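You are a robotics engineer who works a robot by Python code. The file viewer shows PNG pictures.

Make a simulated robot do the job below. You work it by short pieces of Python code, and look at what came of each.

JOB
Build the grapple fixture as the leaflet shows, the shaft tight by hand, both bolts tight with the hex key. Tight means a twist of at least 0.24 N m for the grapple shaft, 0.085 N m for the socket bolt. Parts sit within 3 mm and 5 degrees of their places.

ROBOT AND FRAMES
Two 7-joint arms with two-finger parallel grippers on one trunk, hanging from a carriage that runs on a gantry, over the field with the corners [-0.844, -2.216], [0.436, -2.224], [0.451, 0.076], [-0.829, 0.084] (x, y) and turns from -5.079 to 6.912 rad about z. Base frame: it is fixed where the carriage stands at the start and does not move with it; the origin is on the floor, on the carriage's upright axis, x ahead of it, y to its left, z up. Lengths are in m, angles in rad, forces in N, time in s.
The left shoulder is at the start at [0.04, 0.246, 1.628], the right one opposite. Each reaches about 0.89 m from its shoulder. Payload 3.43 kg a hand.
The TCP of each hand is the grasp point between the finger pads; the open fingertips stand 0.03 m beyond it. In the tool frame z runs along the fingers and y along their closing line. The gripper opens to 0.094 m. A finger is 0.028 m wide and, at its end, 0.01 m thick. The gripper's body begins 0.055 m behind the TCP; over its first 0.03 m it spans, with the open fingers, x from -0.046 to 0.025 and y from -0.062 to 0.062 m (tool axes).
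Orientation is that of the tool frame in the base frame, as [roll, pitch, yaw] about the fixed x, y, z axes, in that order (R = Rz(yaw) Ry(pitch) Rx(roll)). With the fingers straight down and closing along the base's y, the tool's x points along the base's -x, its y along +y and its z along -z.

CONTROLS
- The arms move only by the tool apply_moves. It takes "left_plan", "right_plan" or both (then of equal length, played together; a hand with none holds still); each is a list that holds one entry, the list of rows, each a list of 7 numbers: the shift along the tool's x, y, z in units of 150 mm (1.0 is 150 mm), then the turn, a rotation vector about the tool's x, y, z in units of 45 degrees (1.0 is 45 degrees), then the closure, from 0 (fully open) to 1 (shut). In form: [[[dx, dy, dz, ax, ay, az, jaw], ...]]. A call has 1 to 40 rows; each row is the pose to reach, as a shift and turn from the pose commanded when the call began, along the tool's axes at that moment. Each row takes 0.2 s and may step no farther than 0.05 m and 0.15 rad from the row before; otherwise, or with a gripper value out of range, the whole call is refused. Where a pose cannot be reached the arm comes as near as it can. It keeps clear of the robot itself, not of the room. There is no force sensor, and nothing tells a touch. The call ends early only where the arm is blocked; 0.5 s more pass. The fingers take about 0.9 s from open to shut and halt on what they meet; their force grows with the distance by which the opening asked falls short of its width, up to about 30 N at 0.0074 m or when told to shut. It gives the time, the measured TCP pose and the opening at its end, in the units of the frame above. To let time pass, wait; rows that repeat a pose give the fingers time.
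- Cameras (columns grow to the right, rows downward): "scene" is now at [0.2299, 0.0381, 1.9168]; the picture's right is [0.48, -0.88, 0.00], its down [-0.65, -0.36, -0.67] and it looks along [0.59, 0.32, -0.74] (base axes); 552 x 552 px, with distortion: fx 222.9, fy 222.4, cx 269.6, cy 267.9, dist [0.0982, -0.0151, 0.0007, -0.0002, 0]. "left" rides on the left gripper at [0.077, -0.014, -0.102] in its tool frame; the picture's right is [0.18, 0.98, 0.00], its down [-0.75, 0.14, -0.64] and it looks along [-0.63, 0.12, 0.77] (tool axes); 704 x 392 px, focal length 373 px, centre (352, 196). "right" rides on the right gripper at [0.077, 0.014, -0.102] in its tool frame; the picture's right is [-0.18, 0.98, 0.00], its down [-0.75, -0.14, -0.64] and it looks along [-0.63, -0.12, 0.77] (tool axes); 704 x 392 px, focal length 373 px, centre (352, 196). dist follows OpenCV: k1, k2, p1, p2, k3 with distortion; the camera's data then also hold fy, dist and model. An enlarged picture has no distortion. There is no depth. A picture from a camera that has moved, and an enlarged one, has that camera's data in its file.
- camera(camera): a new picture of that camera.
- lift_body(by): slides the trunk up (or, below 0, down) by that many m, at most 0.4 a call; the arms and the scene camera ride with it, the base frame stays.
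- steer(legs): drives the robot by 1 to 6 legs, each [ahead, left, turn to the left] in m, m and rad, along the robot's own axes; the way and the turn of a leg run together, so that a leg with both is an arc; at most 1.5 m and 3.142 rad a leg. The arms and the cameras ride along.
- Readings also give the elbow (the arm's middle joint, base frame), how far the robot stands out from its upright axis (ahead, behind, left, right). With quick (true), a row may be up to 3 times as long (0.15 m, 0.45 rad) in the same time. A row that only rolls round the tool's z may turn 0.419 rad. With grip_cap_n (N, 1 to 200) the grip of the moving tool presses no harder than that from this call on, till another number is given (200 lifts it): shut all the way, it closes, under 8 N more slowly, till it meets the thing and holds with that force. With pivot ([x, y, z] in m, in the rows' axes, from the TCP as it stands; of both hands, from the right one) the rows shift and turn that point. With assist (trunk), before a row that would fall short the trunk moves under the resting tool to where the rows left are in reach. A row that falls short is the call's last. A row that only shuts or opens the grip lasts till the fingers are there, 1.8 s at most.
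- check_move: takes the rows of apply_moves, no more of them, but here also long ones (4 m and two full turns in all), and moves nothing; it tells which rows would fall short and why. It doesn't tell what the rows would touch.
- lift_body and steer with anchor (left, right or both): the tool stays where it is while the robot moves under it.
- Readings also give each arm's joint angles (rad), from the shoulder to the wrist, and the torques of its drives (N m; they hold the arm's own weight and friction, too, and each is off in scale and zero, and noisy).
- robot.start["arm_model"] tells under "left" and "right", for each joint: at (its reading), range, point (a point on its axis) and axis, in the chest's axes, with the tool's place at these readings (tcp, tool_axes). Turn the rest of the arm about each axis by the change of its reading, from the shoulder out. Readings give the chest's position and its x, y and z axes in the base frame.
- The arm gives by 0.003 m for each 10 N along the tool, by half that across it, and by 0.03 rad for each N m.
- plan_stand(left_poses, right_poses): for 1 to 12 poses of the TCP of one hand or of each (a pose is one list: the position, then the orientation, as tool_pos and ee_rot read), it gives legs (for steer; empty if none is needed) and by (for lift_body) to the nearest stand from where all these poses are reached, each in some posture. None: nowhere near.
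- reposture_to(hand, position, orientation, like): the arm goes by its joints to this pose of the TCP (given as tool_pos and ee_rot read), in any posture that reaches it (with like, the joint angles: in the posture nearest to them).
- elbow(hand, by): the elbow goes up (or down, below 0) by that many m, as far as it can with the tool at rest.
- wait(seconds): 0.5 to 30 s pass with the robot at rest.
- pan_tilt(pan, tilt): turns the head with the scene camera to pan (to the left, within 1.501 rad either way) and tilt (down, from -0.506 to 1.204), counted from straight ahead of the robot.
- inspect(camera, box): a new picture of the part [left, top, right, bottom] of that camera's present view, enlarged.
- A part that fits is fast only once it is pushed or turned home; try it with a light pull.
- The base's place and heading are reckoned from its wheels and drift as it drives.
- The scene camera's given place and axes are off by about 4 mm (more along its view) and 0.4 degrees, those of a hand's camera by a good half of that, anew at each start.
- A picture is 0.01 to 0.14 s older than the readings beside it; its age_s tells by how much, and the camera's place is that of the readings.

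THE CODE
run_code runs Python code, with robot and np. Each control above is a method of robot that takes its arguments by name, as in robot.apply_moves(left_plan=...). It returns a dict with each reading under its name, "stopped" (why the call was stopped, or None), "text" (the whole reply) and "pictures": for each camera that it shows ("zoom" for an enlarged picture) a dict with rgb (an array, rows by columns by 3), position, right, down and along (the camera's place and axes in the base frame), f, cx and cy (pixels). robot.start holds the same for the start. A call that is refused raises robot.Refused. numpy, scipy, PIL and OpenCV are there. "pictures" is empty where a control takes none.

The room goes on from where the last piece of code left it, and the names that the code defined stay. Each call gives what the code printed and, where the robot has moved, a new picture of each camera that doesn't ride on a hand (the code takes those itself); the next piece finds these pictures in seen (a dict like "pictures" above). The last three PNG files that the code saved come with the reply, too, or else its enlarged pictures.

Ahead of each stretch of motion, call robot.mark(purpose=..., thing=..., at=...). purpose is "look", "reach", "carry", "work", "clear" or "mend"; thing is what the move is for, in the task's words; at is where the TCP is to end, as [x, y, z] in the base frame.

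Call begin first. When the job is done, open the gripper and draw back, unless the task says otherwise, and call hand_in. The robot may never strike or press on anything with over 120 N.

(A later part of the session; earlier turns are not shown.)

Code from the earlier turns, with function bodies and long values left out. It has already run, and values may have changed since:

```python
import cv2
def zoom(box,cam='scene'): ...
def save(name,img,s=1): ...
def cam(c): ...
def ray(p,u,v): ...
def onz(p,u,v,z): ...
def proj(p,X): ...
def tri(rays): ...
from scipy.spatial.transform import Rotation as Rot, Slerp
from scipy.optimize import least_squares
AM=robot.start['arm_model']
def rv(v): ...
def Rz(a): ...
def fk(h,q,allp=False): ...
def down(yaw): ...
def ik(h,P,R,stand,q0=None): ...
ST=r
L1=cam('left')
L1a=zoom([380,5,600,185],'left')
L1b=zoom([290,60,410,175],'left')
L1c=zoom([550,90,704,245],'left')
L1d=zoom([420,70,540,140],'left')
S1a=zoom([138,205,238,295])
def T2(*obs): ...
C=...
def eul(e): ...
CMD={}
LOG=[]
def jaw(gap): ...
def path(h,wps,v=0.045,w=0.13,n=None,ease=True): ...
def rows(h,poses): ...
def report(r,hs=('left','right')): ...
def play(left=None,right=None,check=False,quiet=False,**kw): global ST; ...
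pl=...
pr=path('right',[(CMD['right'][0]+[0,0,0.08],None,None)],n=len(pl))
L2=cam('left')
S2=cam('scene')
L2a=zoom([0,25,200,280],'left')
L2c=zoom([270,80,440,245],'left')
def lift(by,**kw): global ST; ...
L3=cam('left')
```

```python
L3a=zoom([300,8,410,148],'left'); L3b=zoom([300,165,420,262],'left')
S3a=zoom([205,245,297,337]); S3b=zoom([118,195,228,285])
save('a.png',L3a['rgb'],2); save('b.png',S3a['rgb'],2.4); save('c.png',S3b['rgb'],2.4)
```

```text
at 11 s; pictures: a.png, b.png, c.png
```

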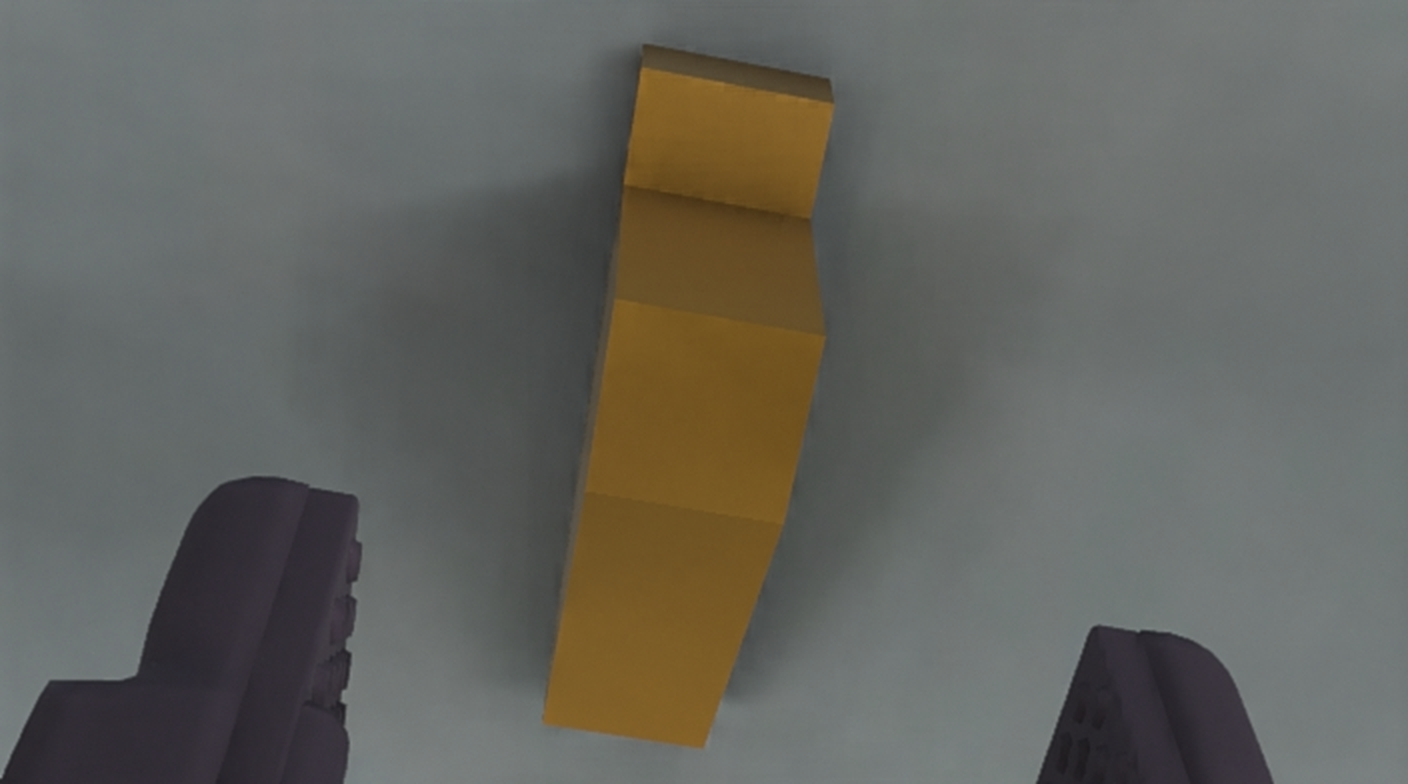

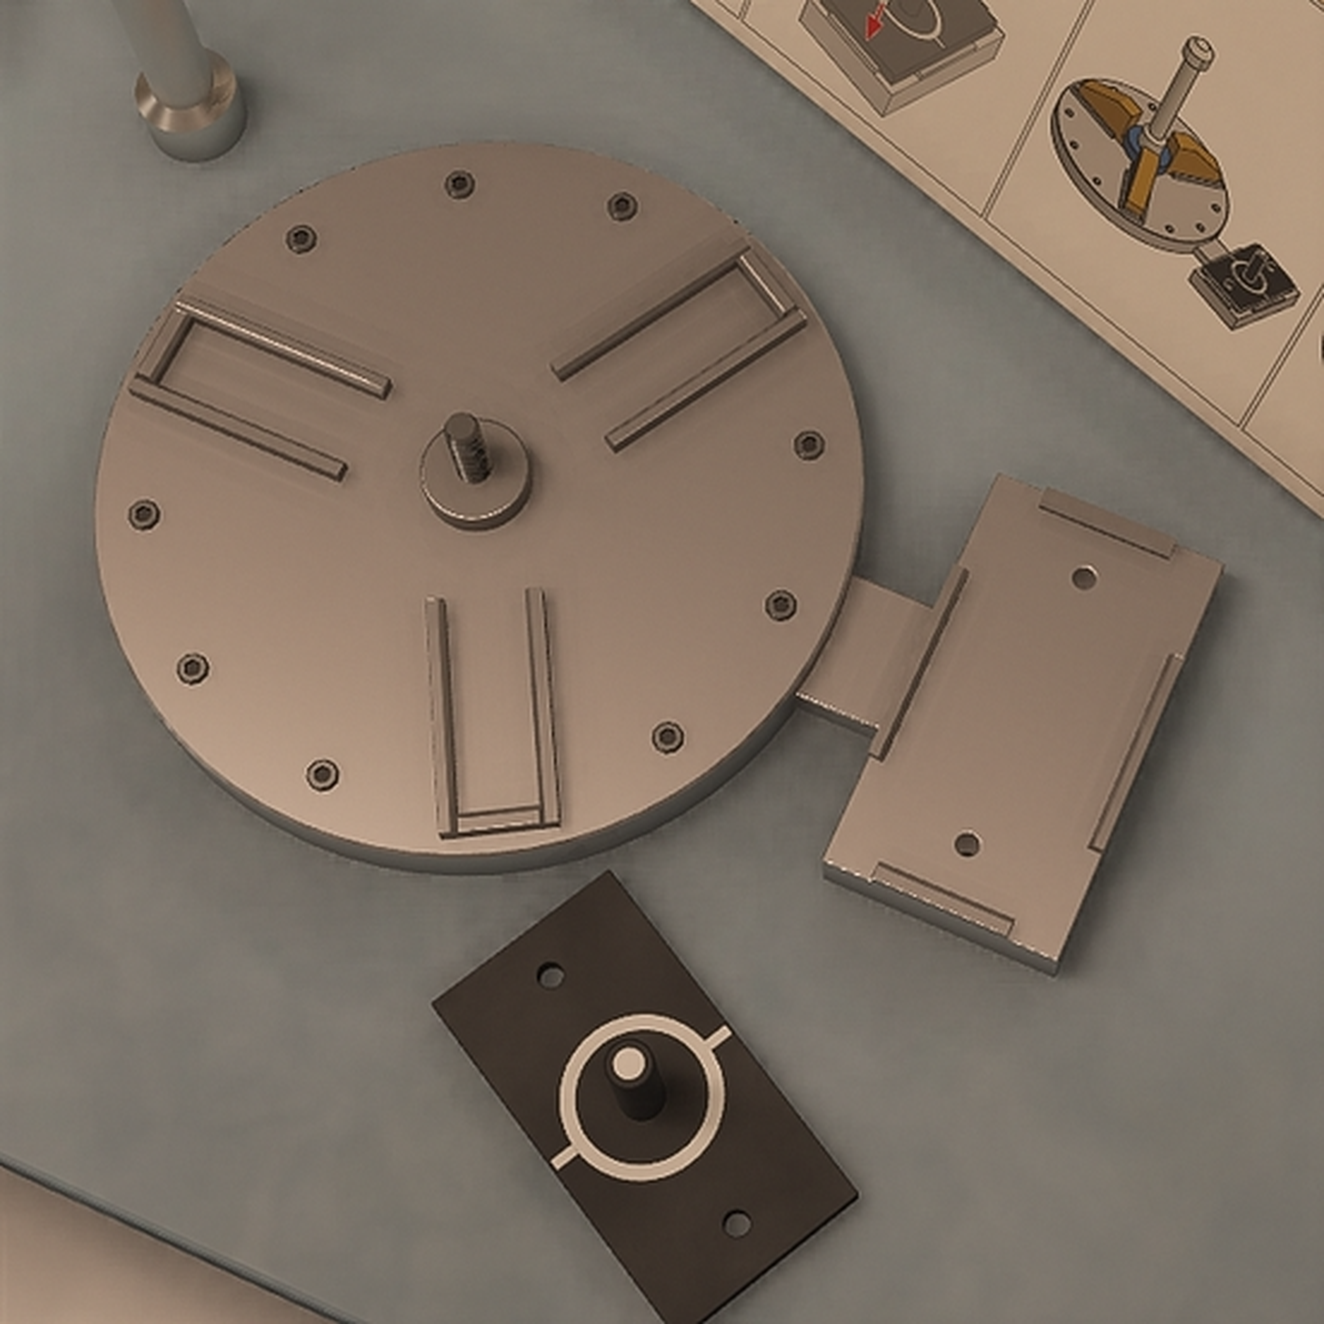

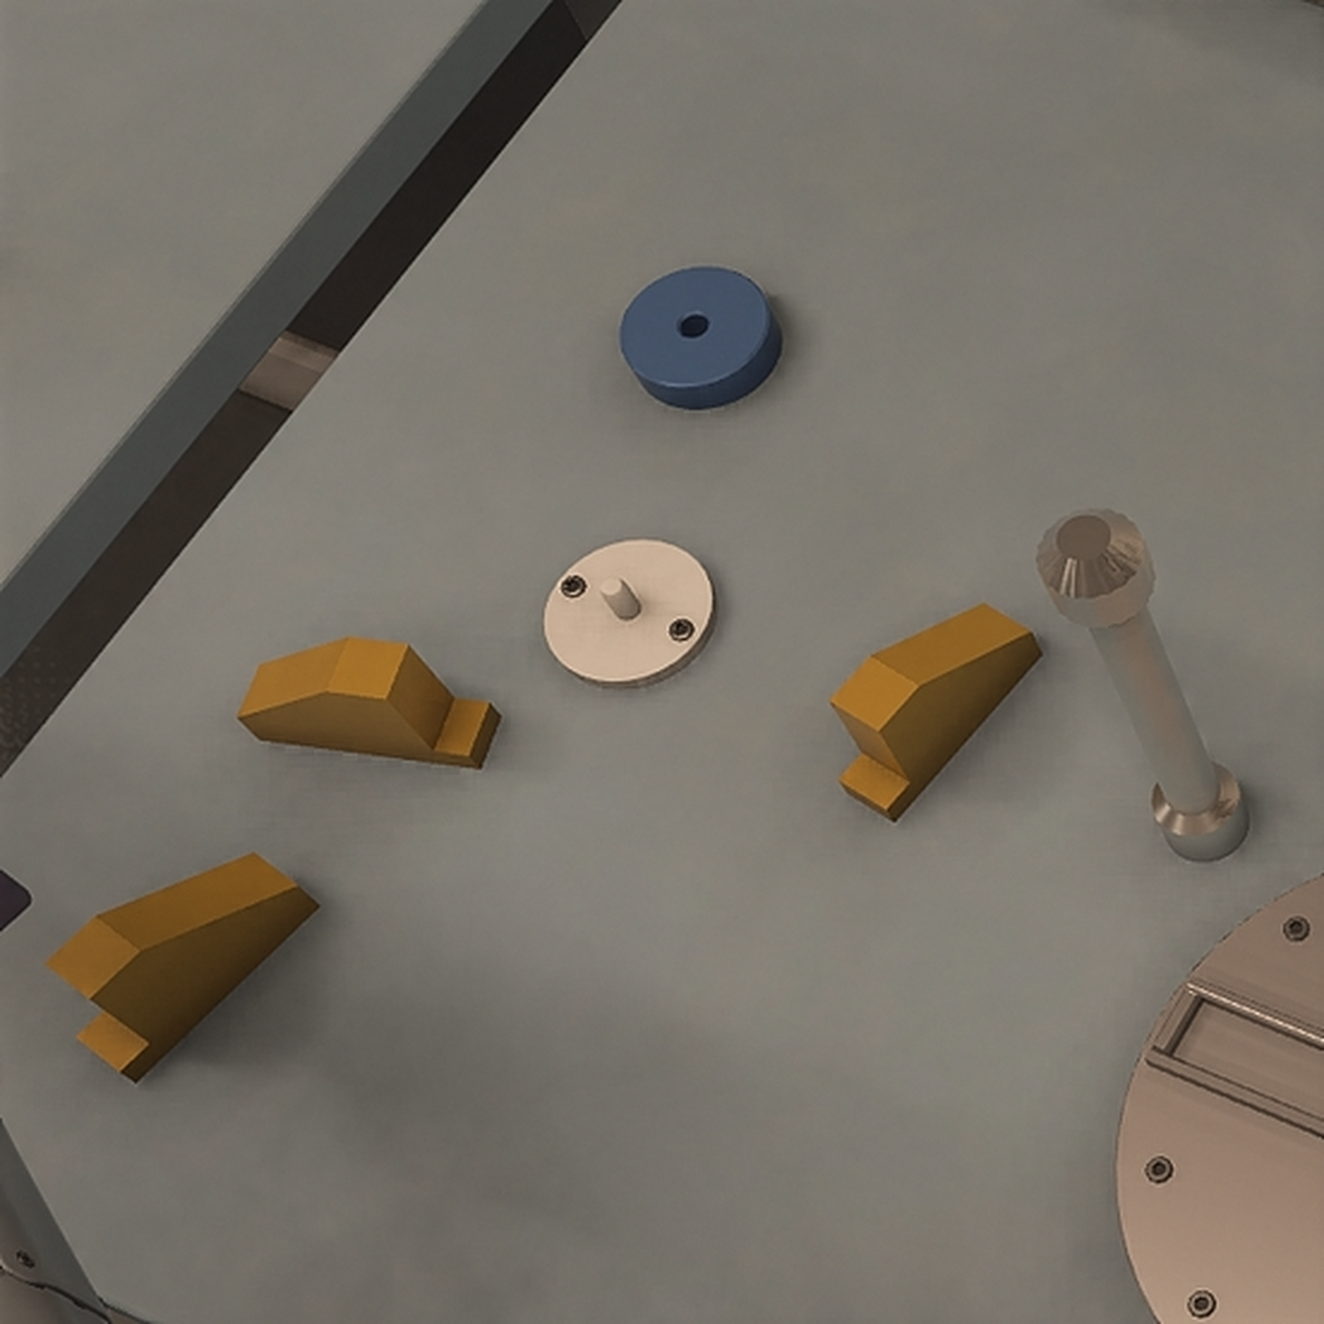

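```python
PAR=dict(H=0.862,bx=0.9,by=0.285,bphi=1.5,hb=0.016,rs=0.09,hs=0.002,hstud=0.04,ds=0.16,dh=0.035,hseat=0.018,sl=0.056,sw=0.033,
 w=0.022,a=0.013,t=0.008,b=0.034,h=0.042,L=0.08,e=0.015,Ax=0.758,Ay=0.712,Ap=-0.22,Bx=0.91,By=0.668,Bp=1.84,Cx=0.945,Cy=0.53,Cp=-0.2,hubx=1.08,huby=0.688,hubt=0.014,shx=0.98,shy=0.42,shh=0.17,
 px=0.76,py=0.17,pp=1.0,pt=0.004,pl=0.05,pw=0.03,ph=0.03)
FREE={}
def rampPts(p):
    d={}
    for sn,s in (('-',-1),('+',1)):
        y=s*p['w']/2
        d['botF'+sn]=[0,y,0];d['toeF'+sn]=[0,y,p['t']];d['root'+sn]=[p['a'],y,p['t']];d['topF'+sn]=[p['a'],y,p['h']];d['topB'+sn]=[p['b'],y,p['h']];d['tail'+sn]=[p['L'],y,p['e']];d['botB'+sn]=[p['L'],y,0]
    return {k:np.array(v,float) for k,v in d.items()}
def R2(a): c,s=np.cos(a),np.sin(a); return np.array([[c,-s,0],[s,c,0],[0,0,1]])
def model(p):
    d={}; H=p['H']; c=np.array([p['bx'],p['by'],H]); Rb=R2(p['bphi'])
    for k in (30,60,90,150,180,210,270,300,330):
        d['s%d'%k]=c+Rb@[p['rs']*np.cos(np.radians(k)),p['rs']*np.sin(np.radians(k)),p['hb']+p['hs']]
    d['stud']=c+[0,0,p['hb']+p['hstud']]
    d['hN']=c+Rb@[-p['ds'],p['dh'],p['hseat']]; d['hF']=c+Rb@[-p['ds'],-p['dh'],p['hseat']]
    for n,sx,sy in (('NL',1,1),('NR',-1,1),('FL',1,-1),('FR',-1,-1)):
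        d['seat'+n]=c+Rb@[-p['ds']+sx*p['sw'],sy*p['sl'],p['hseat']]; d['seatb'+n]=c+Rb@[-p['ds']+sx*p['sw'],sy*p['sl'],0]
    rp=rampPts(p)
    for n in 'ABC':
        Rr=R2(p[n+'p']); o=np.array([p[n+'x'],p[n+'y'],H])
        for k,v in rp.items(): d[n+k]=o+Rr@v
    d['hub']=np.array([p['hubx'],p['huby'],H+p['hubt']]); d['shaft']=np.array([p['shx'],p['shy'],H+p['shh']])
    o=np.array([p['px'],p['py'],H]); Rp=R2(p['pp'])
    d['post']=o+[0,0,p['pt']+p['ph']]; d['ph1']=o+Rp@[p['dh'],0,p['pt']]; d['ph2']=o+Rp@[-p['dh'],0,p['pt']]
    for n,sx,sy in (('1L',1,1),('1R',1,-1),('2L',-1,1),('2R',-1,-1)): d['pc'+n]=o+Rp@[sx*p['pl'],sy*p['pw'],p['pt']]
    return d
OBS=[] # shot, cam, pic, name, uv, sigma(px)
def ob(shot,pic,s,pts,sig=0.7):
    c={'L':'left','R':'right','S':'scene'}[shot[0]]
    for n,uv in pts.items(): OBS.append((shot,c,pic,n,np.array(uv,float)/s-0.5*(1-1/s)*0,sig))
ob('L1',L1a,2,dict(s30=(973,244),s60=(855,130),s90=(665,108),s150=(346,338),s180=(313,498),s210=(365,628),s330=(914,556),ph1=(336,49),pc1R=(336,184),post=(188,40)))
ob('L1',L1b,2,dict(hN=(611,255),hF=(687,641),seatNL=(788,121),seatNR=(400,180),seatbNL=(784,76),seatbNR=(408,134),seatFL=(872,697),seatFR=(539,741),s150=(1099,154),s180=(1046,406),s210=(1128,609)))
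ob('L1',L1d,2,dict(stud=(758,612)))
ob('L1',L1c,2,{'C'+k.replace('tailbot','botB'):v[0] for k,v in C.items() if k not in('shafttop','screw')}); ob('L1',L1c,2,dict(shaft=(1139,716)))
ob('S1',S1a,2.4,{'C'+k.replace('tailbot','botB'):v[1] for k,v in C.items() if k not in('shafttop','screw')}); ob('S1',S1a,2.4,dict(shaft=(1054,684),s330=(1240,1020),hub=(660,428),peg1=(551,683),peg2=(655,726)))
ob('L2',L2a,2,dict(s60=(29,103),s30=(177,193),s330=(297,404),s300=(258,470),s270=(170,495),shaft=(259,738),hub=(1075,606)))
ob('L2',L2a,2,{'Atail-':(1032,96),'Atail+':(1092,105)})
ob('L2',L2c,2,{'hub':(678,675),'peg1':(603,375),'peg2':(443,379),'BbotF+':(556,126),'BtoeF+':(553,141),'Broot+':(599,130),'BtopF+':(594,198),'BtopF-':(622,272),'BtopB+':(678,175),'BtopB-':(703,250),'Btail+':(863,66),'Btail-':(882,145),'BbotB+':(858,40),'CbotF-':(47,273),'CtoeF-':(40,289),'Croot-':(42,332),'CtopF-':(5,403)})
ob('L3',L3a,2,{'AbotF-':(643,43),'AbotF+':(829,78),'AtoeF-':(642,68),'AtoeF+':(834,103),'Aroot-':(624,184),'Aroot+':(811,218),'AtopF-':(615,298),'AtopF+':(826,335),'AtopB-':(585,491),'AtopB+':(783,524),'Atail-':(543,723),'Atail+':(705,748)})
ob('L3',L3,2,{'BbotF+':(624,387),'BtopF+':(643,450),'BtopF-':(660,488),'Btail+':(804,367),'Btail-':(815,402),'BbotB+':(801,345),'peg1':(652,508)})
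ob('S3',S3a,2.4,dict(s30=(143,514),s60=(192,668),s90=(322,774),s150=(668,737),s180=(780,605),s210=(809,444),s270=(622,205),s300=(459,184),s330=(301,238),stud=(461,428),hN=(967,845),hF=(1085,578),seatNL=(824,861),seatNR=(1059,962),seatFL=(1000,474),seatFR=(1224,565),seatbNL=(822,876),seatbNR=(1056,976),post=(629,1063),ph1=(551,975),ph2=(737,1223),pc1R=(611,870),pc1L=(431,1001),pc2R=(858,1193)))
ob('S3',S3b,2.4,{'hub':(693,324),'peg1':(573,586),'peg2':(681,629),'shaft':(1084,537),'s330':(1296,928),'s30':(1159,1169),'s60':(1202,1303),
 'AtoeF+':(77,1037),'AtoeF-':(120,1071),'AbotF-':(137,1083),'Aroot-':(149,1044),'AtopF+':(46,964),'AtopF-':(91,999),'AtopB+':(97,916),'AtopB-':(140,950),'Atail+':(254,852),'Atail-':(296,884),'AbotB-':(320,905),
 'Btail+':(237,716),'Btail-':(259,665),'BbotB+':(259,739),'BtopB+':(326,692),'BtopB-':(347,637),'BtopF+':(388,699),'BtopF-':(409,644),'Broot+':(434,750),'BtoeF+':(470,756),'BtoeF-':(491,703),'BbotF+':(481,769),'BbotF-':(501,714),
 'CtoeF+':(840,781),'CtoeF-':(887,810),'CbotF-':(895,822),'CtopF+':(831,701),'CtopF-':(880,731),'CtopB+':(871,656),'CtopB-':(921,685),'Ctail+':(985,603),'Ctail-':(1032,633),'CbotB-':(1043,652)})
FREE.update(peg1=np.array([0.96,0.66,0.866]),peg2=np.array([0.96,0.63,0.866]))
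MOUNT={c:np.zeros(6) for c in ('left','right','scene')}; SHOT={}
def fix(pic,m,s=None):
    Rc=np.c_[pic['right'],pic['down'],pic['along']]; u,_,vt=np.linalg.svd(Rc); Rc=u@vt
    pos=pic['position']+Rc@m[:3]; Rc=Rc@rv(m[3:])
    if s is not None: pos=pos+s[:3]; Rc=rv(s[3:])@Rc
    q=dict(pic); q.update(position=pos,right=Rc[:,0],down=Rc[:,1],along=Rc[:,2]); return q
PRI={'hs':(0.002,0.001)}
def ba(verbose=True,fixed=()):
    keys=[k for k in PAR if k not in fixed]; fk_=list(FREE); shots=sorted({o[0] for o in OBS})
    for s in shots: SHOT.setdefault(s,np.zeros(6))
    x0=np.r_[[PAR[k] for k in keys],np.ravel([FREE[k] for k in fk_]),np.ravel([MOUNT[c] for c in MOUNT]),np.ravel([SHOT[s] for s in shots])]
    groups={}
    for o in OBS: groups.setdefault((o[0],o[1],id(o[2])),[]).append(o)
    def unpack(x):
        i=len(keys); p=dict(PAR); p.update(zip(keys,x[:i])); fr={k:x[i+3*j:i+3*j+3] for j,k in enumerate(fk_)}; i+=3*len(fk_)
        mo={c:x[i+6*j:i+6*j+6] for j,c in enumerate(MOUNT)}; i+=18
        return p,fr,mo,{s:x[i+6*j:i+6*j+6] for j,s in enumerate(shots)}
    def f(x,det=False):
        p,fr,mo,sh=unpack(x); d=model(p); d.update(fr); out=[]; info=[]
        for (s,c,_),g in groups.items():
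            q=fix(g[0][2],mo[c],sh[s]); e=(proj(q,np.array([d[o[3]] for o in g]))+0.5*PIXOFF-np.array([o[4] for o in g]))
            out.append((e/np.array([o[5] for o in g])[:,None]).ravel()); info+= [(s,o[3],ee) for o,ee in zip(g,e)]
        if det: return info
        for c in mo: out.append(mo[c]/(np.array([.004,.004,.006,.006,.006,.006]) if c=='scene' else np.array([.002,.002,.003,.003,.003,.003])))
        for s in sh: out.append(sh[s]/np.array([.0012,.0012,.0012,.0015,.0015,.0015]))
        out.append([(p[k]-v)/sg for k,(v,sg) in PRI.items()]); out.append((x[:len(keys)]-x0[:len(keys)])/1.0)
        return np.concatenate(out)
    s=least_squares(f,x0,loss='soft_l1',f_scale=2.0,x_scale=0.001)
    p,fr,mo,sh=unpack(s.x); PAR.update(p); FREE.update(fr); MOUNT.update(mo); SHOT.update(sh)
    sd=np.sqrt(np.diag(np.linalg.pinv(s.jac.T@s.jac)))
    if verbose:
        print(', '.join('%s %.4f(%.1f)'%(k,PAR[k],sd[i]*1000) for i,k in enumerate(keys)))
        for c in mo: print(c,(mo[c]*1000).round(1))
        for k in sh: print(k,(sh[k]*1000).round(1))
        info=f(s.x,True); print('rms',np.sqrt(np.mean([e@e for _,_,e in info])),[(a,b,e.round(1)) for a,b,e in info if e@e>3])
PIXOFF=0
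ba()
```

```text
H 0.8499(2.9), bx 0.9091(2.6), by 0.2818(2.1), bphi 1.5633(2.3), hb 0.0191(1.1), rs 0.0949(0.3), hs 0.0020(1.0), hstud 0.0414(1.1), ds 0.1698(0.5), dh 0.0419(0.2), hseat 0.0199(0.5), sl 0.0615(0.2), sw 0.0346(0.2), w 0.0219(0.1), a 0.0128(0.1), t 0.0095(0.3), b 0.0342(0.2), h 0.0452(0.3), L 0.0818(0.3), e 0.0155(0.3), Ax 0.7625(2.5), Ay 0.7151(2.1), Ap -0.2126(3.0), Bx 0.9180(2.6), By 0.6697(2.1), Bp 1.8278(3.8), Cx 0.9483(2.6), Cy 0.5316(2.1), Cp -0.1635(3.9), hubx 1.0945(2.9), huby 0.6912(2.3), hubt 0.0153(0.8), shx 0.9892(2.6), shy 0.4205(2.1), shh 0.1791(0.7), px 0.7712(2.5), py 0.1670(2.1), pp 1.0689(4.1), pt 0.0059(2.0), pl 0.0558(0.3), pw 0.0300(0.3), ph 0.0454(1.4)
left [ 0.  -0.7 -0.2 -3.4  0.2 -2.5]
right [-0. -0.  0. -0.  0. -0.]
scene [ 2.2 -1.7 -1.8  2.4  3.9 -3.2]
L1 [-0.9  0.3 -0.4 -1.   1.3 -0.6]
L2 [-0.  -0.2  0.5  0.1 -0.6  1. ]
L3 [ 0.8  0.  -0.2  0.7 -1.3  0.1]
S1 [ 0.  -0.1 -0.2 -0.1 -0.2  0.1]
S3 [ 0.2 -0.   0.3 -0.1 -0.  -0.1]
rms 0.5981892840253646 []
at 11 s; pictures: none, as the robot has not moved
```

```python
PRI.update(rs=(0.095,0.0001),ds=(0.17,0.0002),dh=(0.042,0.0001),w=(0.022,0.0001))
ba()
def cal(pic,shot):
    c={'L':'left','R':'right','S':'scene'}[shot[0]]
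    return fix(pic,MOUNT[c],SHOT.get(shot))
def ortho(q,o,ex,ey,xr,yr,res=0.0001,grid=0.005,gain=1.0):
    xs=np.arange(xr[0],xr[1],res); ys=np.arange(yr[1],yr[0],-res)
    X,Y=np.meshgrid(xs,ys); P=np.array(o)+X.reshape(-1,1)*ex+Y.reshape(-1,1)*ey
    uv=(proj(q,P)-0.5).astype(np.float32)
    im=cv2.remap(np.ascontiguousarray(q['rgb']),uv[:,0].reshape(X.shape),uv[:,1].reshape(X.shape),cv2.INTER_CUBIC)
    im=np.clip(im*gain,0,255).astype(np.uint8)
    if grid:
        for g in np.arange(np.ceil(xr[0]/grid-1e-6)*grid,xr[1],grid):
            u=int(round((g-xr[0])/res)); cv2.line(im,(u,0),(u,12),(0,255,255),1); cv2.putText(im,'%d'%round(g*1000),(u-8,24),0,0.35,(0,255,255),1)
        for g in np.arange(np.ceil(yr[0]/grid-1e-6)*grid,yr[1],grid):
            v=int(round((yr[1]-g)/res)); cv2.line(im,(0,v),(12,v),(0,255,255),1); cv2.putText(im,'%d'%round(g*1000),(14,v+4),0,0.35,(0,255,255),1)
    return im
def pocket(k):
    a=PAR['bphi']+k*2*np.pi/3
    return np.array([PAR['bx'],PAR['by'],PAR['H']+PAR['hb']]),R2(a)
ims=[]
for pic,sh,k in ((L1a,'L1',0),(S3a,'S3',1),(L1a,'L1',1)):
    o,Rk=pocket(k); ims.append(ortho(cal(pic,sh),o,Rk[:,0],Rk[:,1],(-0.02,0.115),(-0.022,0.022),gain=1.5))
save('a.png',np.vstack(ims))
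```

```text
H 0.8494(2.6), bx 0.9094(2.4), by 0.2817(2.1), bphi 1.5633(2.3), hb 0.0191(1.1), rs 0.0950(0.1), hs 0.0020(1.0), hstud 0.0415(1.1), ds 0.1700(0.2), dh 0.0420(0.1), hseat 0.0199(0.5), sl 0.0616(0.1), sw 0.0347(0.1), w 0.0219(0.1), a 0.0128(0.1), t 0.0095(0.3), b 0.0343(0.1), h 0.0452(0.2), L 0.0819(0.2), e 0.0155(0.3), Ax 0.7627(2.4), Ay 0.7154(2.0), Ap -0.2126(3.0), Bx 0.9184(2.4), By 0.6699(2.1), Bp 1.8277(3.8), Cx 0.9487(2.4), Cy 0.5317(2.1), Cp -0.1636(3.9), hubx 1.0951(2.5), huby 0.6915(2.3), hubt 0.0153(0.8), shx 0.9896(2.3), shy 0.4205(2.1), shh 0.1793(0.5), px 0.7715(2.4), py 0.1668(2.0), pp 1.0688(4.1), pt 0.0058(1.9), pl 0.0558(0.3), pw 0.0300(0.3), ph 0.0454(1.4)
left [ 0.1 -0.6 -0.  -3.3  0.2 -2.5]
right [ 0.  0. -0. -0. -0. -0.]
scene [ 2.5 -1.7 -2.2  2.4  4.  -3.2]
L1 [-0.9  0.  -0.4 -1.1  1.2 -0.7]
L2 [-0.  -0.   0.5  0.1 -0.6  1.1]
L3 [ 0.8  0.2 -0.3  0.7 -1.2  0.2]
S1 [ 0.  -0.1 -0.2 -0.1 -0.2  0.1]
S3 [ 0.2 -0.   0.3 -0.2 -0.  -0.1]
rms 0.5989604234928417 []
at 11 s; pictures: a.png
```

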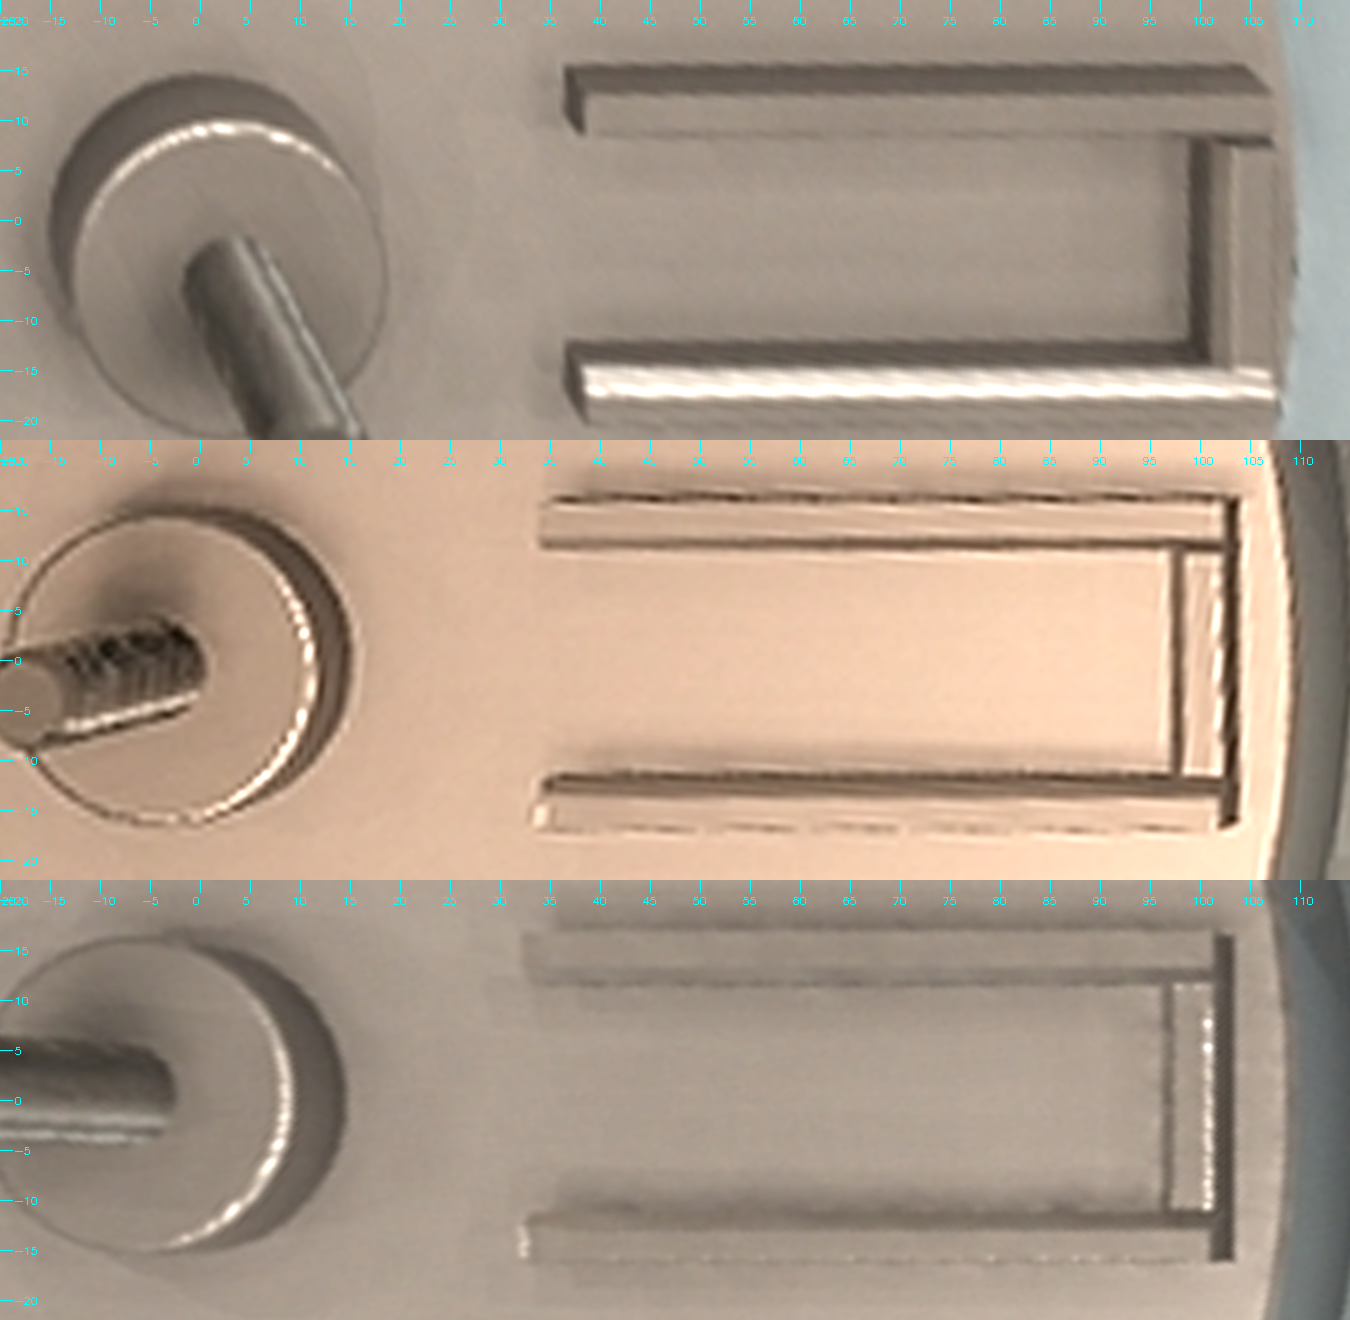

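```python
def orth(M): u,_,vt=np.linalg.svd(M); return u@vt
CIT={'left':(np.array([0.0768,-0.0144,-0.102]),orth(np.diag([-1,1,-1])@np.c_[[-0.1840,0.9829,0],[0.7535,0.1411,0.6421],[0.6312,0.1182,-0.7666]])),
     'right':(np.array([0.0768,0.0144,-0.102]),orth(np.diag([-1,1,-1])@np.c_[[0.1840,0.9829,0],[0.7535,-0.1411,0.6421],[0.6312,-0.1182,-0.7666]]))}
def atpose(pic,h,P,R):
    t,Rc=CIT[h]; Rw=R@Rc; q=dict(pic); q.update(position=P+R@t,right=Rw[:,0],down=Rw[:,1],along=Rw[:,2]); return q
def intool(pic,h): return fix(atpose(pic,h,np.zeros(3),np.eye(3)),MOUNT[h])
def onplane(q,uv,s,o,n):
    a,d=ray(q,uv[0]/s,uv[1]/s); n=np.array(n,float); return a+d*((np.array(o)-a)@n)/(d@n)
for pic,uv,y in ((L1c,(258,199),0.047),(L1c,(137,463),0.047),(L2c,(1034,189),0.0251),(L2c,(944,455),0.0251)):
    print((onplane(intool(pic,'left'),uv,2,[0,y,0],[0,1,0])*1000).round(1))
for pic,uv in ((L2c,(411,80)),(L2c,(1034,189)),(L2c,(944,455)),(L1c,(258,199)),(L1c,(137,463)),(L1,(375*2/1.6,138*2/1.6))):
    print('z30',(onplane(intool(pic,'left'),uv,2,[0,0,0.03],[0,0,1])*1000).round(1))
POSE={'L1':(np.array([0.4397,0.067,1.628])+Rz(-0.351)@np.array(AM['left']['tcp']), down(-0.351)),'L2':tuple(LOG[0][0]['left']),'L3':tuple(LOG[1][0]['left'])}
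for s,pic in (('L1',L1),('L2',L2),('L3',L3)):
    q=atpose(pic,'left',*POSE[s]); A=np.c_[pic['right'],pic['down'],pic['along']]; B=np.c_[q['right'],q['down'],q['along']]
    print(s,((pic['position']-q['position'])*1000).round(1),(Rot.from_matrix(orth(A)@B.T).as_rotvec()*1000).round(1))
for c,r in LOG:
    for h in ('left','right'):
        p,R=fk(h,r[h+'_joint angles']); print(h,((np.array([0.4397,0.067,1.628 if r['time_s']<9 else 1.458])+Rz(-0.351)@p-c[h][0])*1000).round(1),(Rot.from_matrix(Rz(-0.351)@R@c[h][1].T).as_rotvec()*1000).round(1))
```

```text
[13.7 47.  26.5]
[-12.5  47.   26.4]
[14.8 25.1 24.6]
[-11.4  25.1  23.6]
z30 [ 12.2 -24.8  30. ]
z30 [12.1 26.8 30. ]
z30 [-15.9  27.1  30. ]
z30 [12.  48.7 30. ]
z30 [-15.   48.7  30. ]
z30 [ 12.3 -46.6  30. ]
L1 [-0.6  0.7  1. ] [ 1.6 -0.4 -0. ]
L2 [-1.1  2.7  1.3] [-4.9  2.7 -3.7]
L3 [-2.1  1.8  1.4] [-2.9  2.9 -1.6]
left [0.7 1.1 2. ] [-2.1  1.  -2.5]
right [ 0.4 -0.   0. ] [-0.2 -2.2 -0.5]
left [-0.6  0.8 -1.1] [-1.2  2.2 -2.8]
right [ 0.4 -0.2 -1.2] [-0.3 -1.2 -0.6]
at 11 s; pictures: none, as the robot has not moved
```

```python
PAR.update(fd=0.0007,fw=0.0138); PRI.update(fd=(0.0007,0.0005),fw=(0.0138,0.0004))
_model0=model
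GAPS={}
def model(p):
    d=_model0(p)
    for n,g in GAPS.items():
        for sx,a in ((1,'n'),(-1,'f')):
            for sy,b in ((1,'+'),(-1,'-')): d[n+a+b]=np.array([sx*p['fw'],sy*(g/2+p['fd']),0.03])
    return d
def obtool(h,pic,s,gap,pts):
    n='g%d'%round(gap*1e4); GAPS[n]=gap
    q=atpose(pic,h,np.zeros(3),np.eye(3))
    for k,uv in pts.items(): OBS.append(('T',h,q,n+k,np.array(uv,float)/s,2.0*pic['f']/1000+0.3))
obtool('left',L1c,2,0.094,{'n+':(258,199),'f+':(137,463)}); obtool('left',L2c,2,0.0502,{'n+':(1034,189),'f+':(944,455),'n-':(411,80)}); obtool('left',L1,1.6,0.094,{'n-':(375,138)})
def blend(pic,h,P,R,wt=0.5):
    q=atpose(pic,h,P,R); A=orth(np.c_[pic['right'],pic['down'],pic['along']]); B=np.c_[q['right'],q['down'],q['along']]
    M=rv(wt*Rot.from_matrix(A@B.T).as_rotvec())@B
    q.update(position=q['position']+wt*(pic['position']-q['position']),right=M[:,0],down=M[:,1],along=M[:,2]); return q
cache={}
for i,o in enumerate(OBS):
    if o[0] in POSE:
        if id(o[2]) not in cache: cache[id(o[2])]=(o[2],blend(o[2],'left',*POSE[o[0]]))
        OBS[i]=(o[0],o[1],cache[id(o[2])][1])+o[3:]
def cal(pic,shot):
    c={'L':'left','R':'right','S':'scene'}[shot[0]]
    if shot in POSE: pic=blend(pic,c,*POSE[shot])
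    return fix(pic,MOUNT[c],SHOT.get(shot))
def ob(shot,pic,s,pts,sig=0.7):
    c={'L':'left','R':'right','S':'scene'}[shot[0]]
    if shot in POSE: pic=blend(pic,c,*POSE[shot])
    for n,uv in pts.items(): OBS.append((shot,c,pic,n,np.array(uv,float)/s,sig))
_fix=fix
def ba(verbose=True,fixed=()):
    keys=[k for k in PAR if k not in fixed]; fk_=list(FREE); shots=sorted({o[0] for o in OBS}-{'T'})
    for s in shots: SHOT.setdefault(s,np.zeros(6))
    x0=np.r_[[PAR[k] for k in keys],np.ravel([FREE[k] for k in fk_]),np.ravel([MOUNT[c] for c in MOUNT]),np.ravel([SHOT[s] for s in shots])]
    groups={}
    for o in OBS: groups.setdefault((o[0],o[1],id(o[2])),[]).append(o)
    def unpack(x):
        i=len(keys); p=dict(PAR); p.update(zip(keys,x[:i])); fr={k:x[i+3*j:i+3*j+3] for j,k in enumerate(fk_)}; i+=3*len(fk_)
        mo={c:x[i+6*j:i+6*j+6] for j,c in enumerate(MOUNT)}; i+=18
        return p,fr,mo,{s:x[i+6*j:i+6*j+6] for j,s in enumerate(shots)}
    def f(x,det=False):
        p,fr,mo,sh=unpack(x); d=model(p); d.update(fr); out=[]; info=[]
        for (s,c,_),g in groups.items():
            q=fix(g[0][2],mo[c],sh.get(s)); e=(proj(q,np.array([d[o[3]] for o in g]))-np.array([o[4] for o in g]))
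            out.append((e/np.array([o[5] for o in g])[:,None]).ravel())
            if det: info+= [(s,o[3],ee) for o,ee in zip(g,e)]
        if det: return info
        for c in mo: out.append(mo[c]/(np.array([.004,.004,.006,.006,.006,.006]) if c=='scene' else np.array([.002,.002,.003,.003,.003,.003])))
        for s in sh: out.append(sh[s]/(np.array([.0012,.0012,.0012,.0015,.0015,.0015]) if s[0]=='S' else np.array([.0008,.0008,.0008,.0018,.0018,.0018])))
        out.append([(p[k]-v)/sg for k,(v,sg) in PRI.items()]); out.append((x[:len(keys)]-x0[:len(keys)])/1.0)
        return np.concatenate(out)
    s=least_squares(f,x0,loss='soft_l1',f_scale=2.0,x_scale=0.001,max_nfev=25)
    p,fr,mo,sh=unpack(s.x); PAR.update(p); FREE.update(fr); MOUNT.update(mo); SHOT.update(sh)
    sd=np.sqrt(np.diag(np.linalg.pinv(s.jac.T@s.jac)))
    if verbose:
        print(', '.join('%s %.4f(%.1f)'%(k,PAR[k],sd[i]*1000) for i,k in enumerate(keys) if verbose is True or k in verbose))
        for c in mo: print(c,(mo[c]*1000).round(1),end='; ')
        print()
        for k in list(SHOT)[-5:]: print(k,(SHOT[k]*1000).round(1),end='; ')
        info=f(s.x,True); print('\nrms',np.sqrt(np.mean([e@e for _,_,e in info])).round(2),[(a,b,e.round(1)) for a,b,e in info if e@e>4])
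def toolpose(pic,shot):
    h={'L':'left','R':'right'}[shot[0]]
    q=cal(pic,shot); t=intool(pic,h)
    R=np.c_[q['right'],q['down'],q['along']]@np.c_[t['right'],t['down'],t['along']].T
    return q['position']-R@t['position'],R
def offset(pic,shot):
    P,R=toolpose(pic,shot); Pc,Rc=POSE[shot]
    print('true-cmd',((P-Pc)*1000).round(1),(Rot.from_matrix(R@Rc.T).as_rotvec()*1000).round(1))
    return P-Pc,R@Rc.T
ba()
OFF=offset(L3,'L3')
```

```text
H 0.8490(1.4), bx 0.9084(1.0), by 0.2807(0.7), bphi 1.5632(1.9), hb 0.0190(1.1), rs 0.0950(0.1), hs 0.0020(1.0), hstud 0.0415(1.1), ds 0.1700(0.2), dh 0.0420(0.1), hseat 0.0199(0.5), sl 0.0616(0.1), sw 0.0347(0.1), w 0.0219(0.1), a 0.0128(0.1), t 0.0095(0.2), b 0.0343(0.1), h 0.0452(0.2), L 0.0819(0.2), e 0.0155(0.3), Ax 0.7617(1.0), Ay 0.7140(0.6), Ap -0.2126(2.8), Bx 0.9173(1.0), By 0.6686(0.7), Bp 1.8278(3.6), Cx 0.9476(1.0), Cy 0.5306(0.7), Cp -0.1640(3.7), hubx 1.0940(1.2), huby 0.6903(0.9), hubt 0.0153(0.8), shx 0.9884(1.0), shy 0.4194(0.8), shh 0.1794(0.5), px 0.7705(1.2), py 0.1658(0.7), pp 1.0687(3.8), pt 0.0055(1.9), pl 0.0558(0.3), pw 0.0300(0.3), ph 0.0455(1.4), fd 0.0007(0.3), fw 0.0138(0.2)
left [-0.5 -1.9 -1.3 -2.5 -0.7 -2.4]; right [ 0. -0. -0.  0. -0.  0.]; scene [ 2.4 -0.7 -2.3  2.1  4.6 -3.4]; 
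L1 [-0.2  0.1 -0.2 -0.6  0.8 -0.4]; L2 [-0.1 -0.1  0.4 -0.6 -0.6  0.6]; L3 [ 0.3  0.1 -0.3  0.7 -1.2  0.2]; S1 [-0.  -0.1 -0.2 -0.  -0.2  0.1]; S3 [ 0.1 -0.   0.3 -0.2 -0.1 -0. ]; 
rms 0.63 [('T', 'g502f+', array([-0.5, -2.1]))]
true-cmd [-0.8  0.8  0.4] [-0.8  0.2 -0.7]
at 11 s; pictures: none, as the robot has not moved
```

```python
def tocmd(P,R,off=None):
    off=off or OFF
    return np.array(P)-off[0], off[1].T@R
def rampgrasp(n,dx=0.034,dz=0.044):
    return np.array([PAR[n+'x'],PAR[n+'y'],PAR['H']])+R2(PAR[n+'p'])@[dx,0,dz], down(PAR[n+'p'])
def shot(name):
    h={'L':'left','R':'right'}[name[0]]; POSE[name]=(CMD[h][0].copy(),CMD[h][1].copy()); return cam(h)
def hold(h,j,n=1): return [(CMD[h][0].copy(),CMD[h][1].copy(),j)]*n
P,R=tocmd(*rampgrasp('A')); print(P)
robot.mark(purpose='reach',thing='ramp',at=P.tolist())
pl=path('left',[(P+[0,0,0.05],R,jaw(0.042)),(P,R,jaw(0.04))],v=0.03)
play(pl+[(P,R,1.0)],grip_cap_n=20)
L4=shot('L4'); L4a=zoom([260,60,470,270],'left'); save('a.png',L4a['rgb'],2)
```

```text
[0.79568023 0.70603202 0.89258712]
left cmd [0.7957 0.706  0.8926] read-cmd mm [-2.7  1.5  0.6] mrad [ 1. -0.  4.] gap 0.0263 
   q [0.072, 0.281, 1.384, 1.199, 0.241, -1.485, -1.489] tau [3.24, 16.73, 0.12, 8.74, -0.06, -0.09, -0.01] elbow [0.6308, 0.3921, 1.1401]
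t 12.9 stopped None chest [0.4389, 0.0684, 1.4595]
at 13 s; pictures: scene, a.png
```

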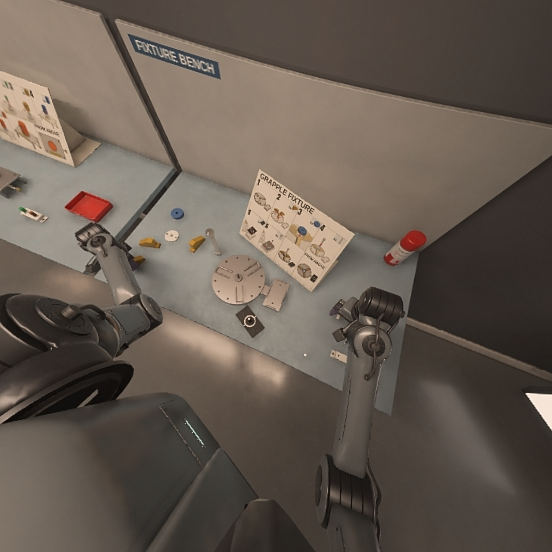

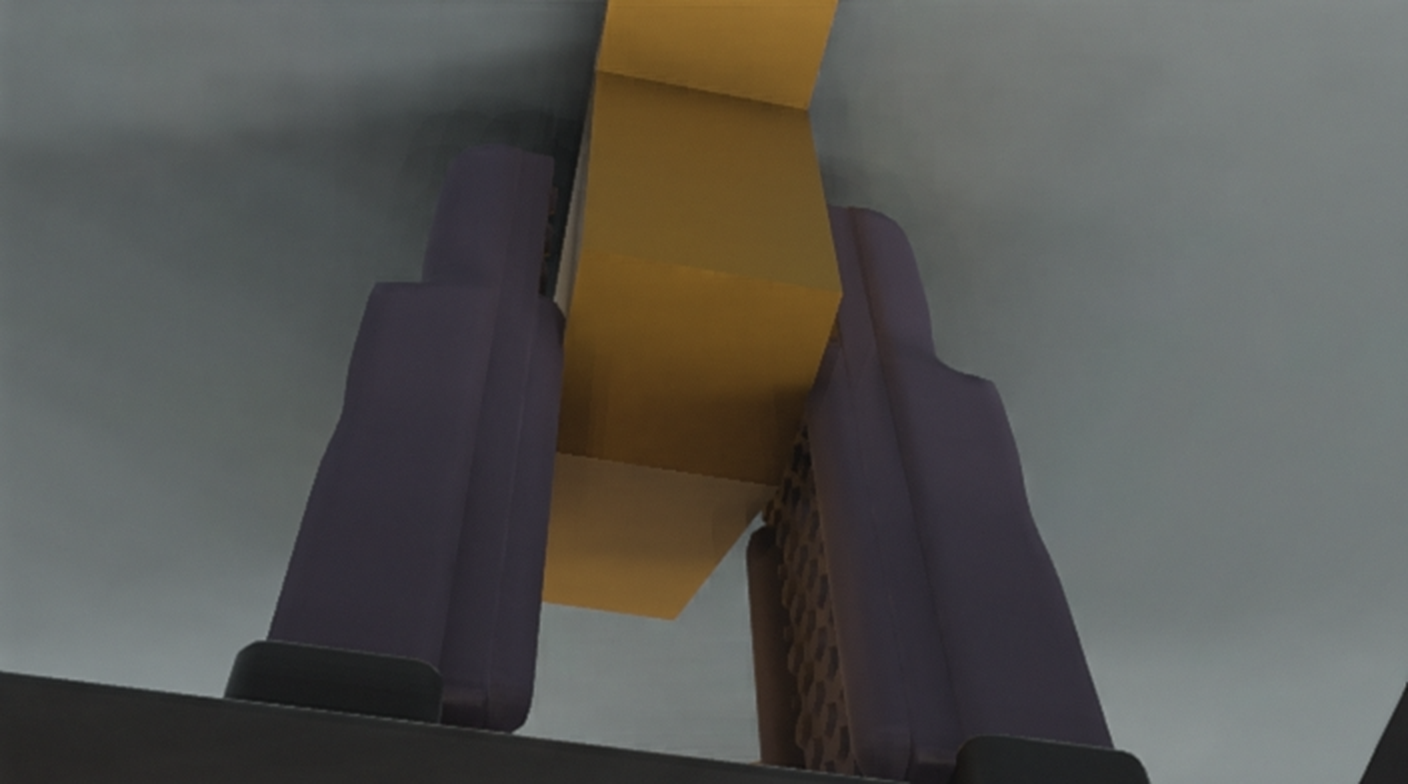

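```python
r=robot.camera(camera='left'); print(r['text'])
L4a=zoom([260,20,470,270],'left'); save('a.png',L4a['rgb'],2)
L4b=zoom([300,70,420,170],'left'); save('b.png',np.clip(L4b['rgb']*1.6,0,255),2)
```

```text
taken
at 13 s; pictures: a.png, b.png
```

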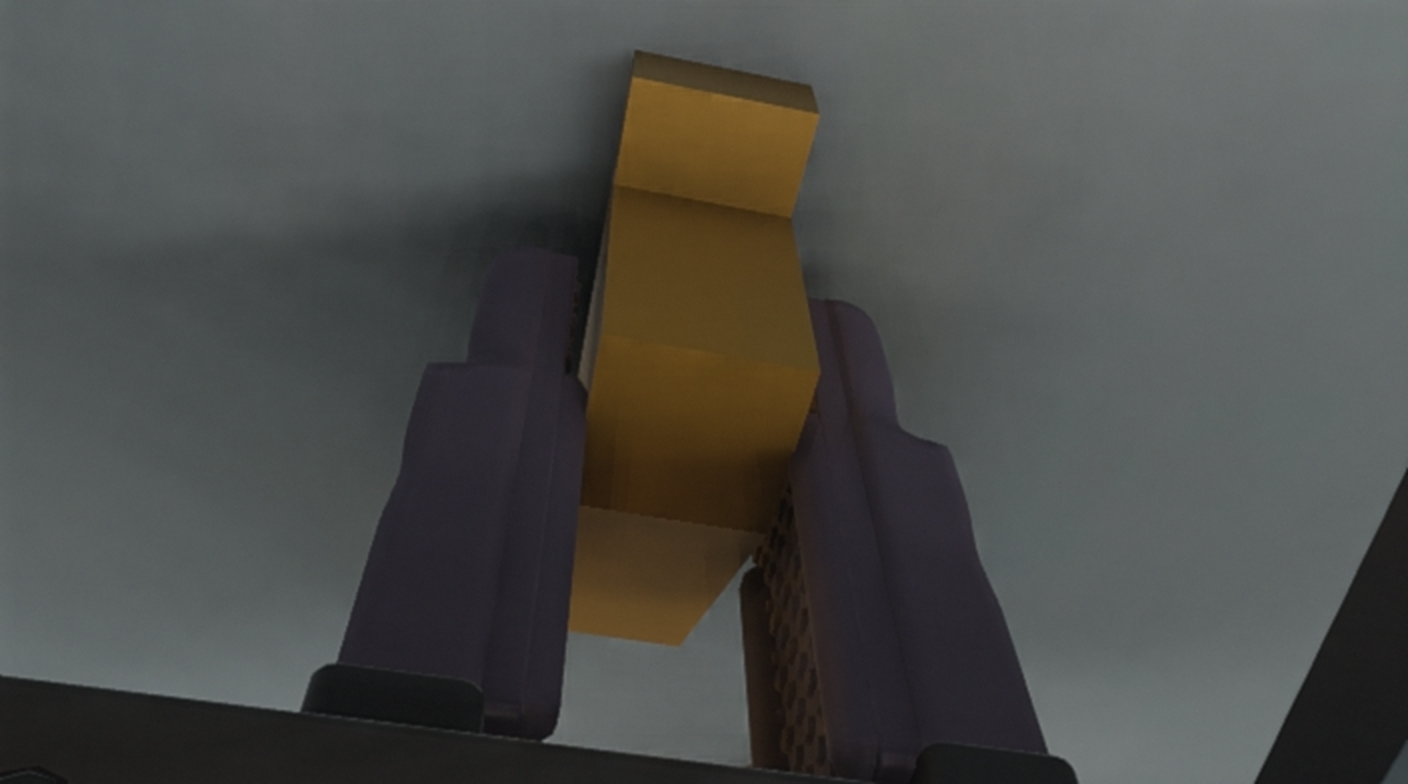

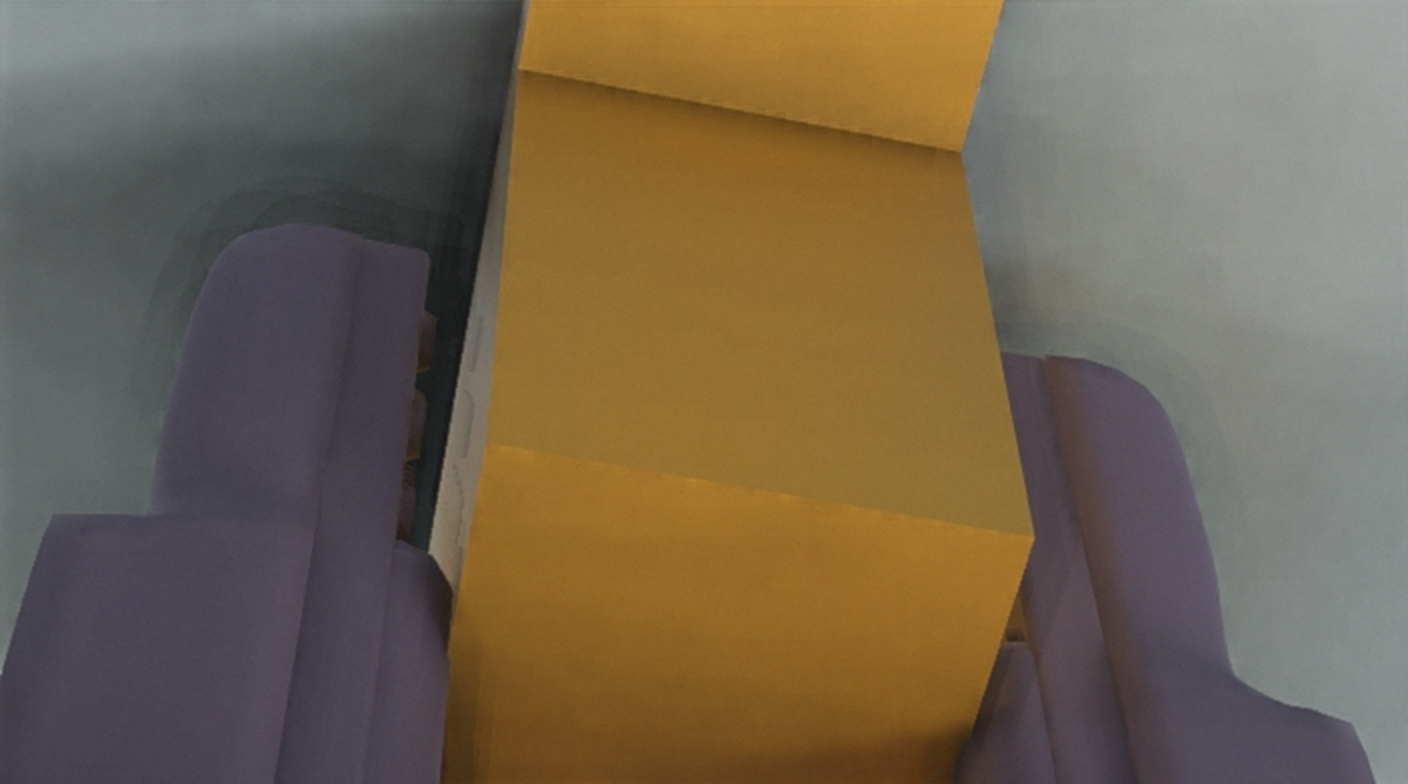

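```python
def pnp(views,P0,R0,prior=None):
    """views: list of (q, pts3d(n,3), uv(n,2)); returns pose"""
    def f(x):
        R=rv(x[3:])@R0
        e=[(proj(q,X@R.T+P0+x[:3])-uv).ravel() for q,X,uv in views]
        if prior is not None: e.append(x/np.array(prior))
        return np.concatenate(e)
    s=least_squares(f,np.zeros(6),x_scale=0.001)
    return P0+s.x[:3],rv(s.x[3:])@R0,np.sqrt(np.mean(s.fun**2))
def rampInHand(pic,s,pts,h='left'):
    rp=rampPts(PAR); X=np.array([rp[k] for k in pts]); uv=np.array(list(pts.values()),float)/s
    R0=np.diag([-1.,1,-1]); P,R,e=pnp([(intool(pic,h),X,uv)],np.array([0.034,0,0.044]),R0)
    print('ramp in hand mm',(P*1000).round(2),'mrad',(Rot.from_matrix(R@R0.T).as_rotvec()*1000).round(1),'rms',round(e,2),'grip centre',((P+R@[0.034,0,0.03])*1000).round(2)); return P,R
ptsA={'botF-':(636,50),'botF+':(812,85),'toeF-':(633,76),'toeF+':(820,113),'root-':(614,184),'root+':(792,217),'topF-':(602,336),'topF+':(821,372),'tail+':(681,646)}
G=rampInHand(L4a,2,ptsA)
q=intool(L4b,'left')
for uv in ((428,252),(437,318),(397,541),(449,590),(447,700)):
    print(uv,(onplane(q,uv,2,[0.0138,0,0],[1,0,0])*1000).round(1))
q=intool(L1c,'left')
for uv in ((258,199),(350,397),(312,412),(190,630),(137,463)):
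    print(uv,(onplane(q,uv,2,[0,0.0477,0],[0,1,0])*1000).round(1),(onplane(q,uv,2,[0,0.0455,0],[0,1,0])*1000).round(1))
```

```text
ramp in hand mm [35.11  0.16 43.2 ] mrad [0.4 5.6 1.8] rms 0.25 grip centre [ 0.94  0.12 13.39]
(428, 252) [ 13.8 -13.8  30.2]
(437, 318) [ 13.8 -13.   23.6]
(397, 541) [ 13.8 -13.6   3.5]
(449, 590) [ 13.8 -11.2   0.5]
(447, 700) [ 13.8 -10.9  -7.4]
(258, 199) [13.6 47.7 30.1] [15.8 45.5 25.5]
(350, 397) [13.  47.7  4.1] [15.3 45.5  0.4]
(312, 412) [ 9.  47.7  7.7] [11.4 45.5  3.8]
(190, 630) [-13.8  47.7   8.7] [-10.5  45.5   4.9]
(137, 463) [-13.4  47.7  30. ] [-10.2  45.5  25.4]
at 13 s; pictures: none, as the robot has not moved
```

```python
P,R,_=CMD['left']; P=P+[0,0,0.008]
robot.mark(purpose='mend',thing='ramp',at=P.tolist())
play(hold('left',jaw(0.031))+[(P,R,jaw(0.031))]*1+[(P,R,1.0)],grip_cap_n=20)
L5=shot('L5'); L5a=zoom([260,20,470,270],'left'); save('a.png',L5a['rgb'],2)
```

```text
left cmd [0.7957 0.706  0.9006] read-cmd mm [-1.7  2.1  0.3] mrad [ 1. -0.  3.] gap 0.0216 
   q [0.068, 0.279, 1.379, 1.225, 0.241, -1.51, -1.487] tau [3.3, 16.2, 0.25, 9.09, -0.05, -0.08, 0.02] elbow [0.6276, 0.3919, 1.1443]
t 14.5 stopped None chest [0.4389, 0.0684, 1.4594]
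at 15 s; pictures: scene, a.png
```

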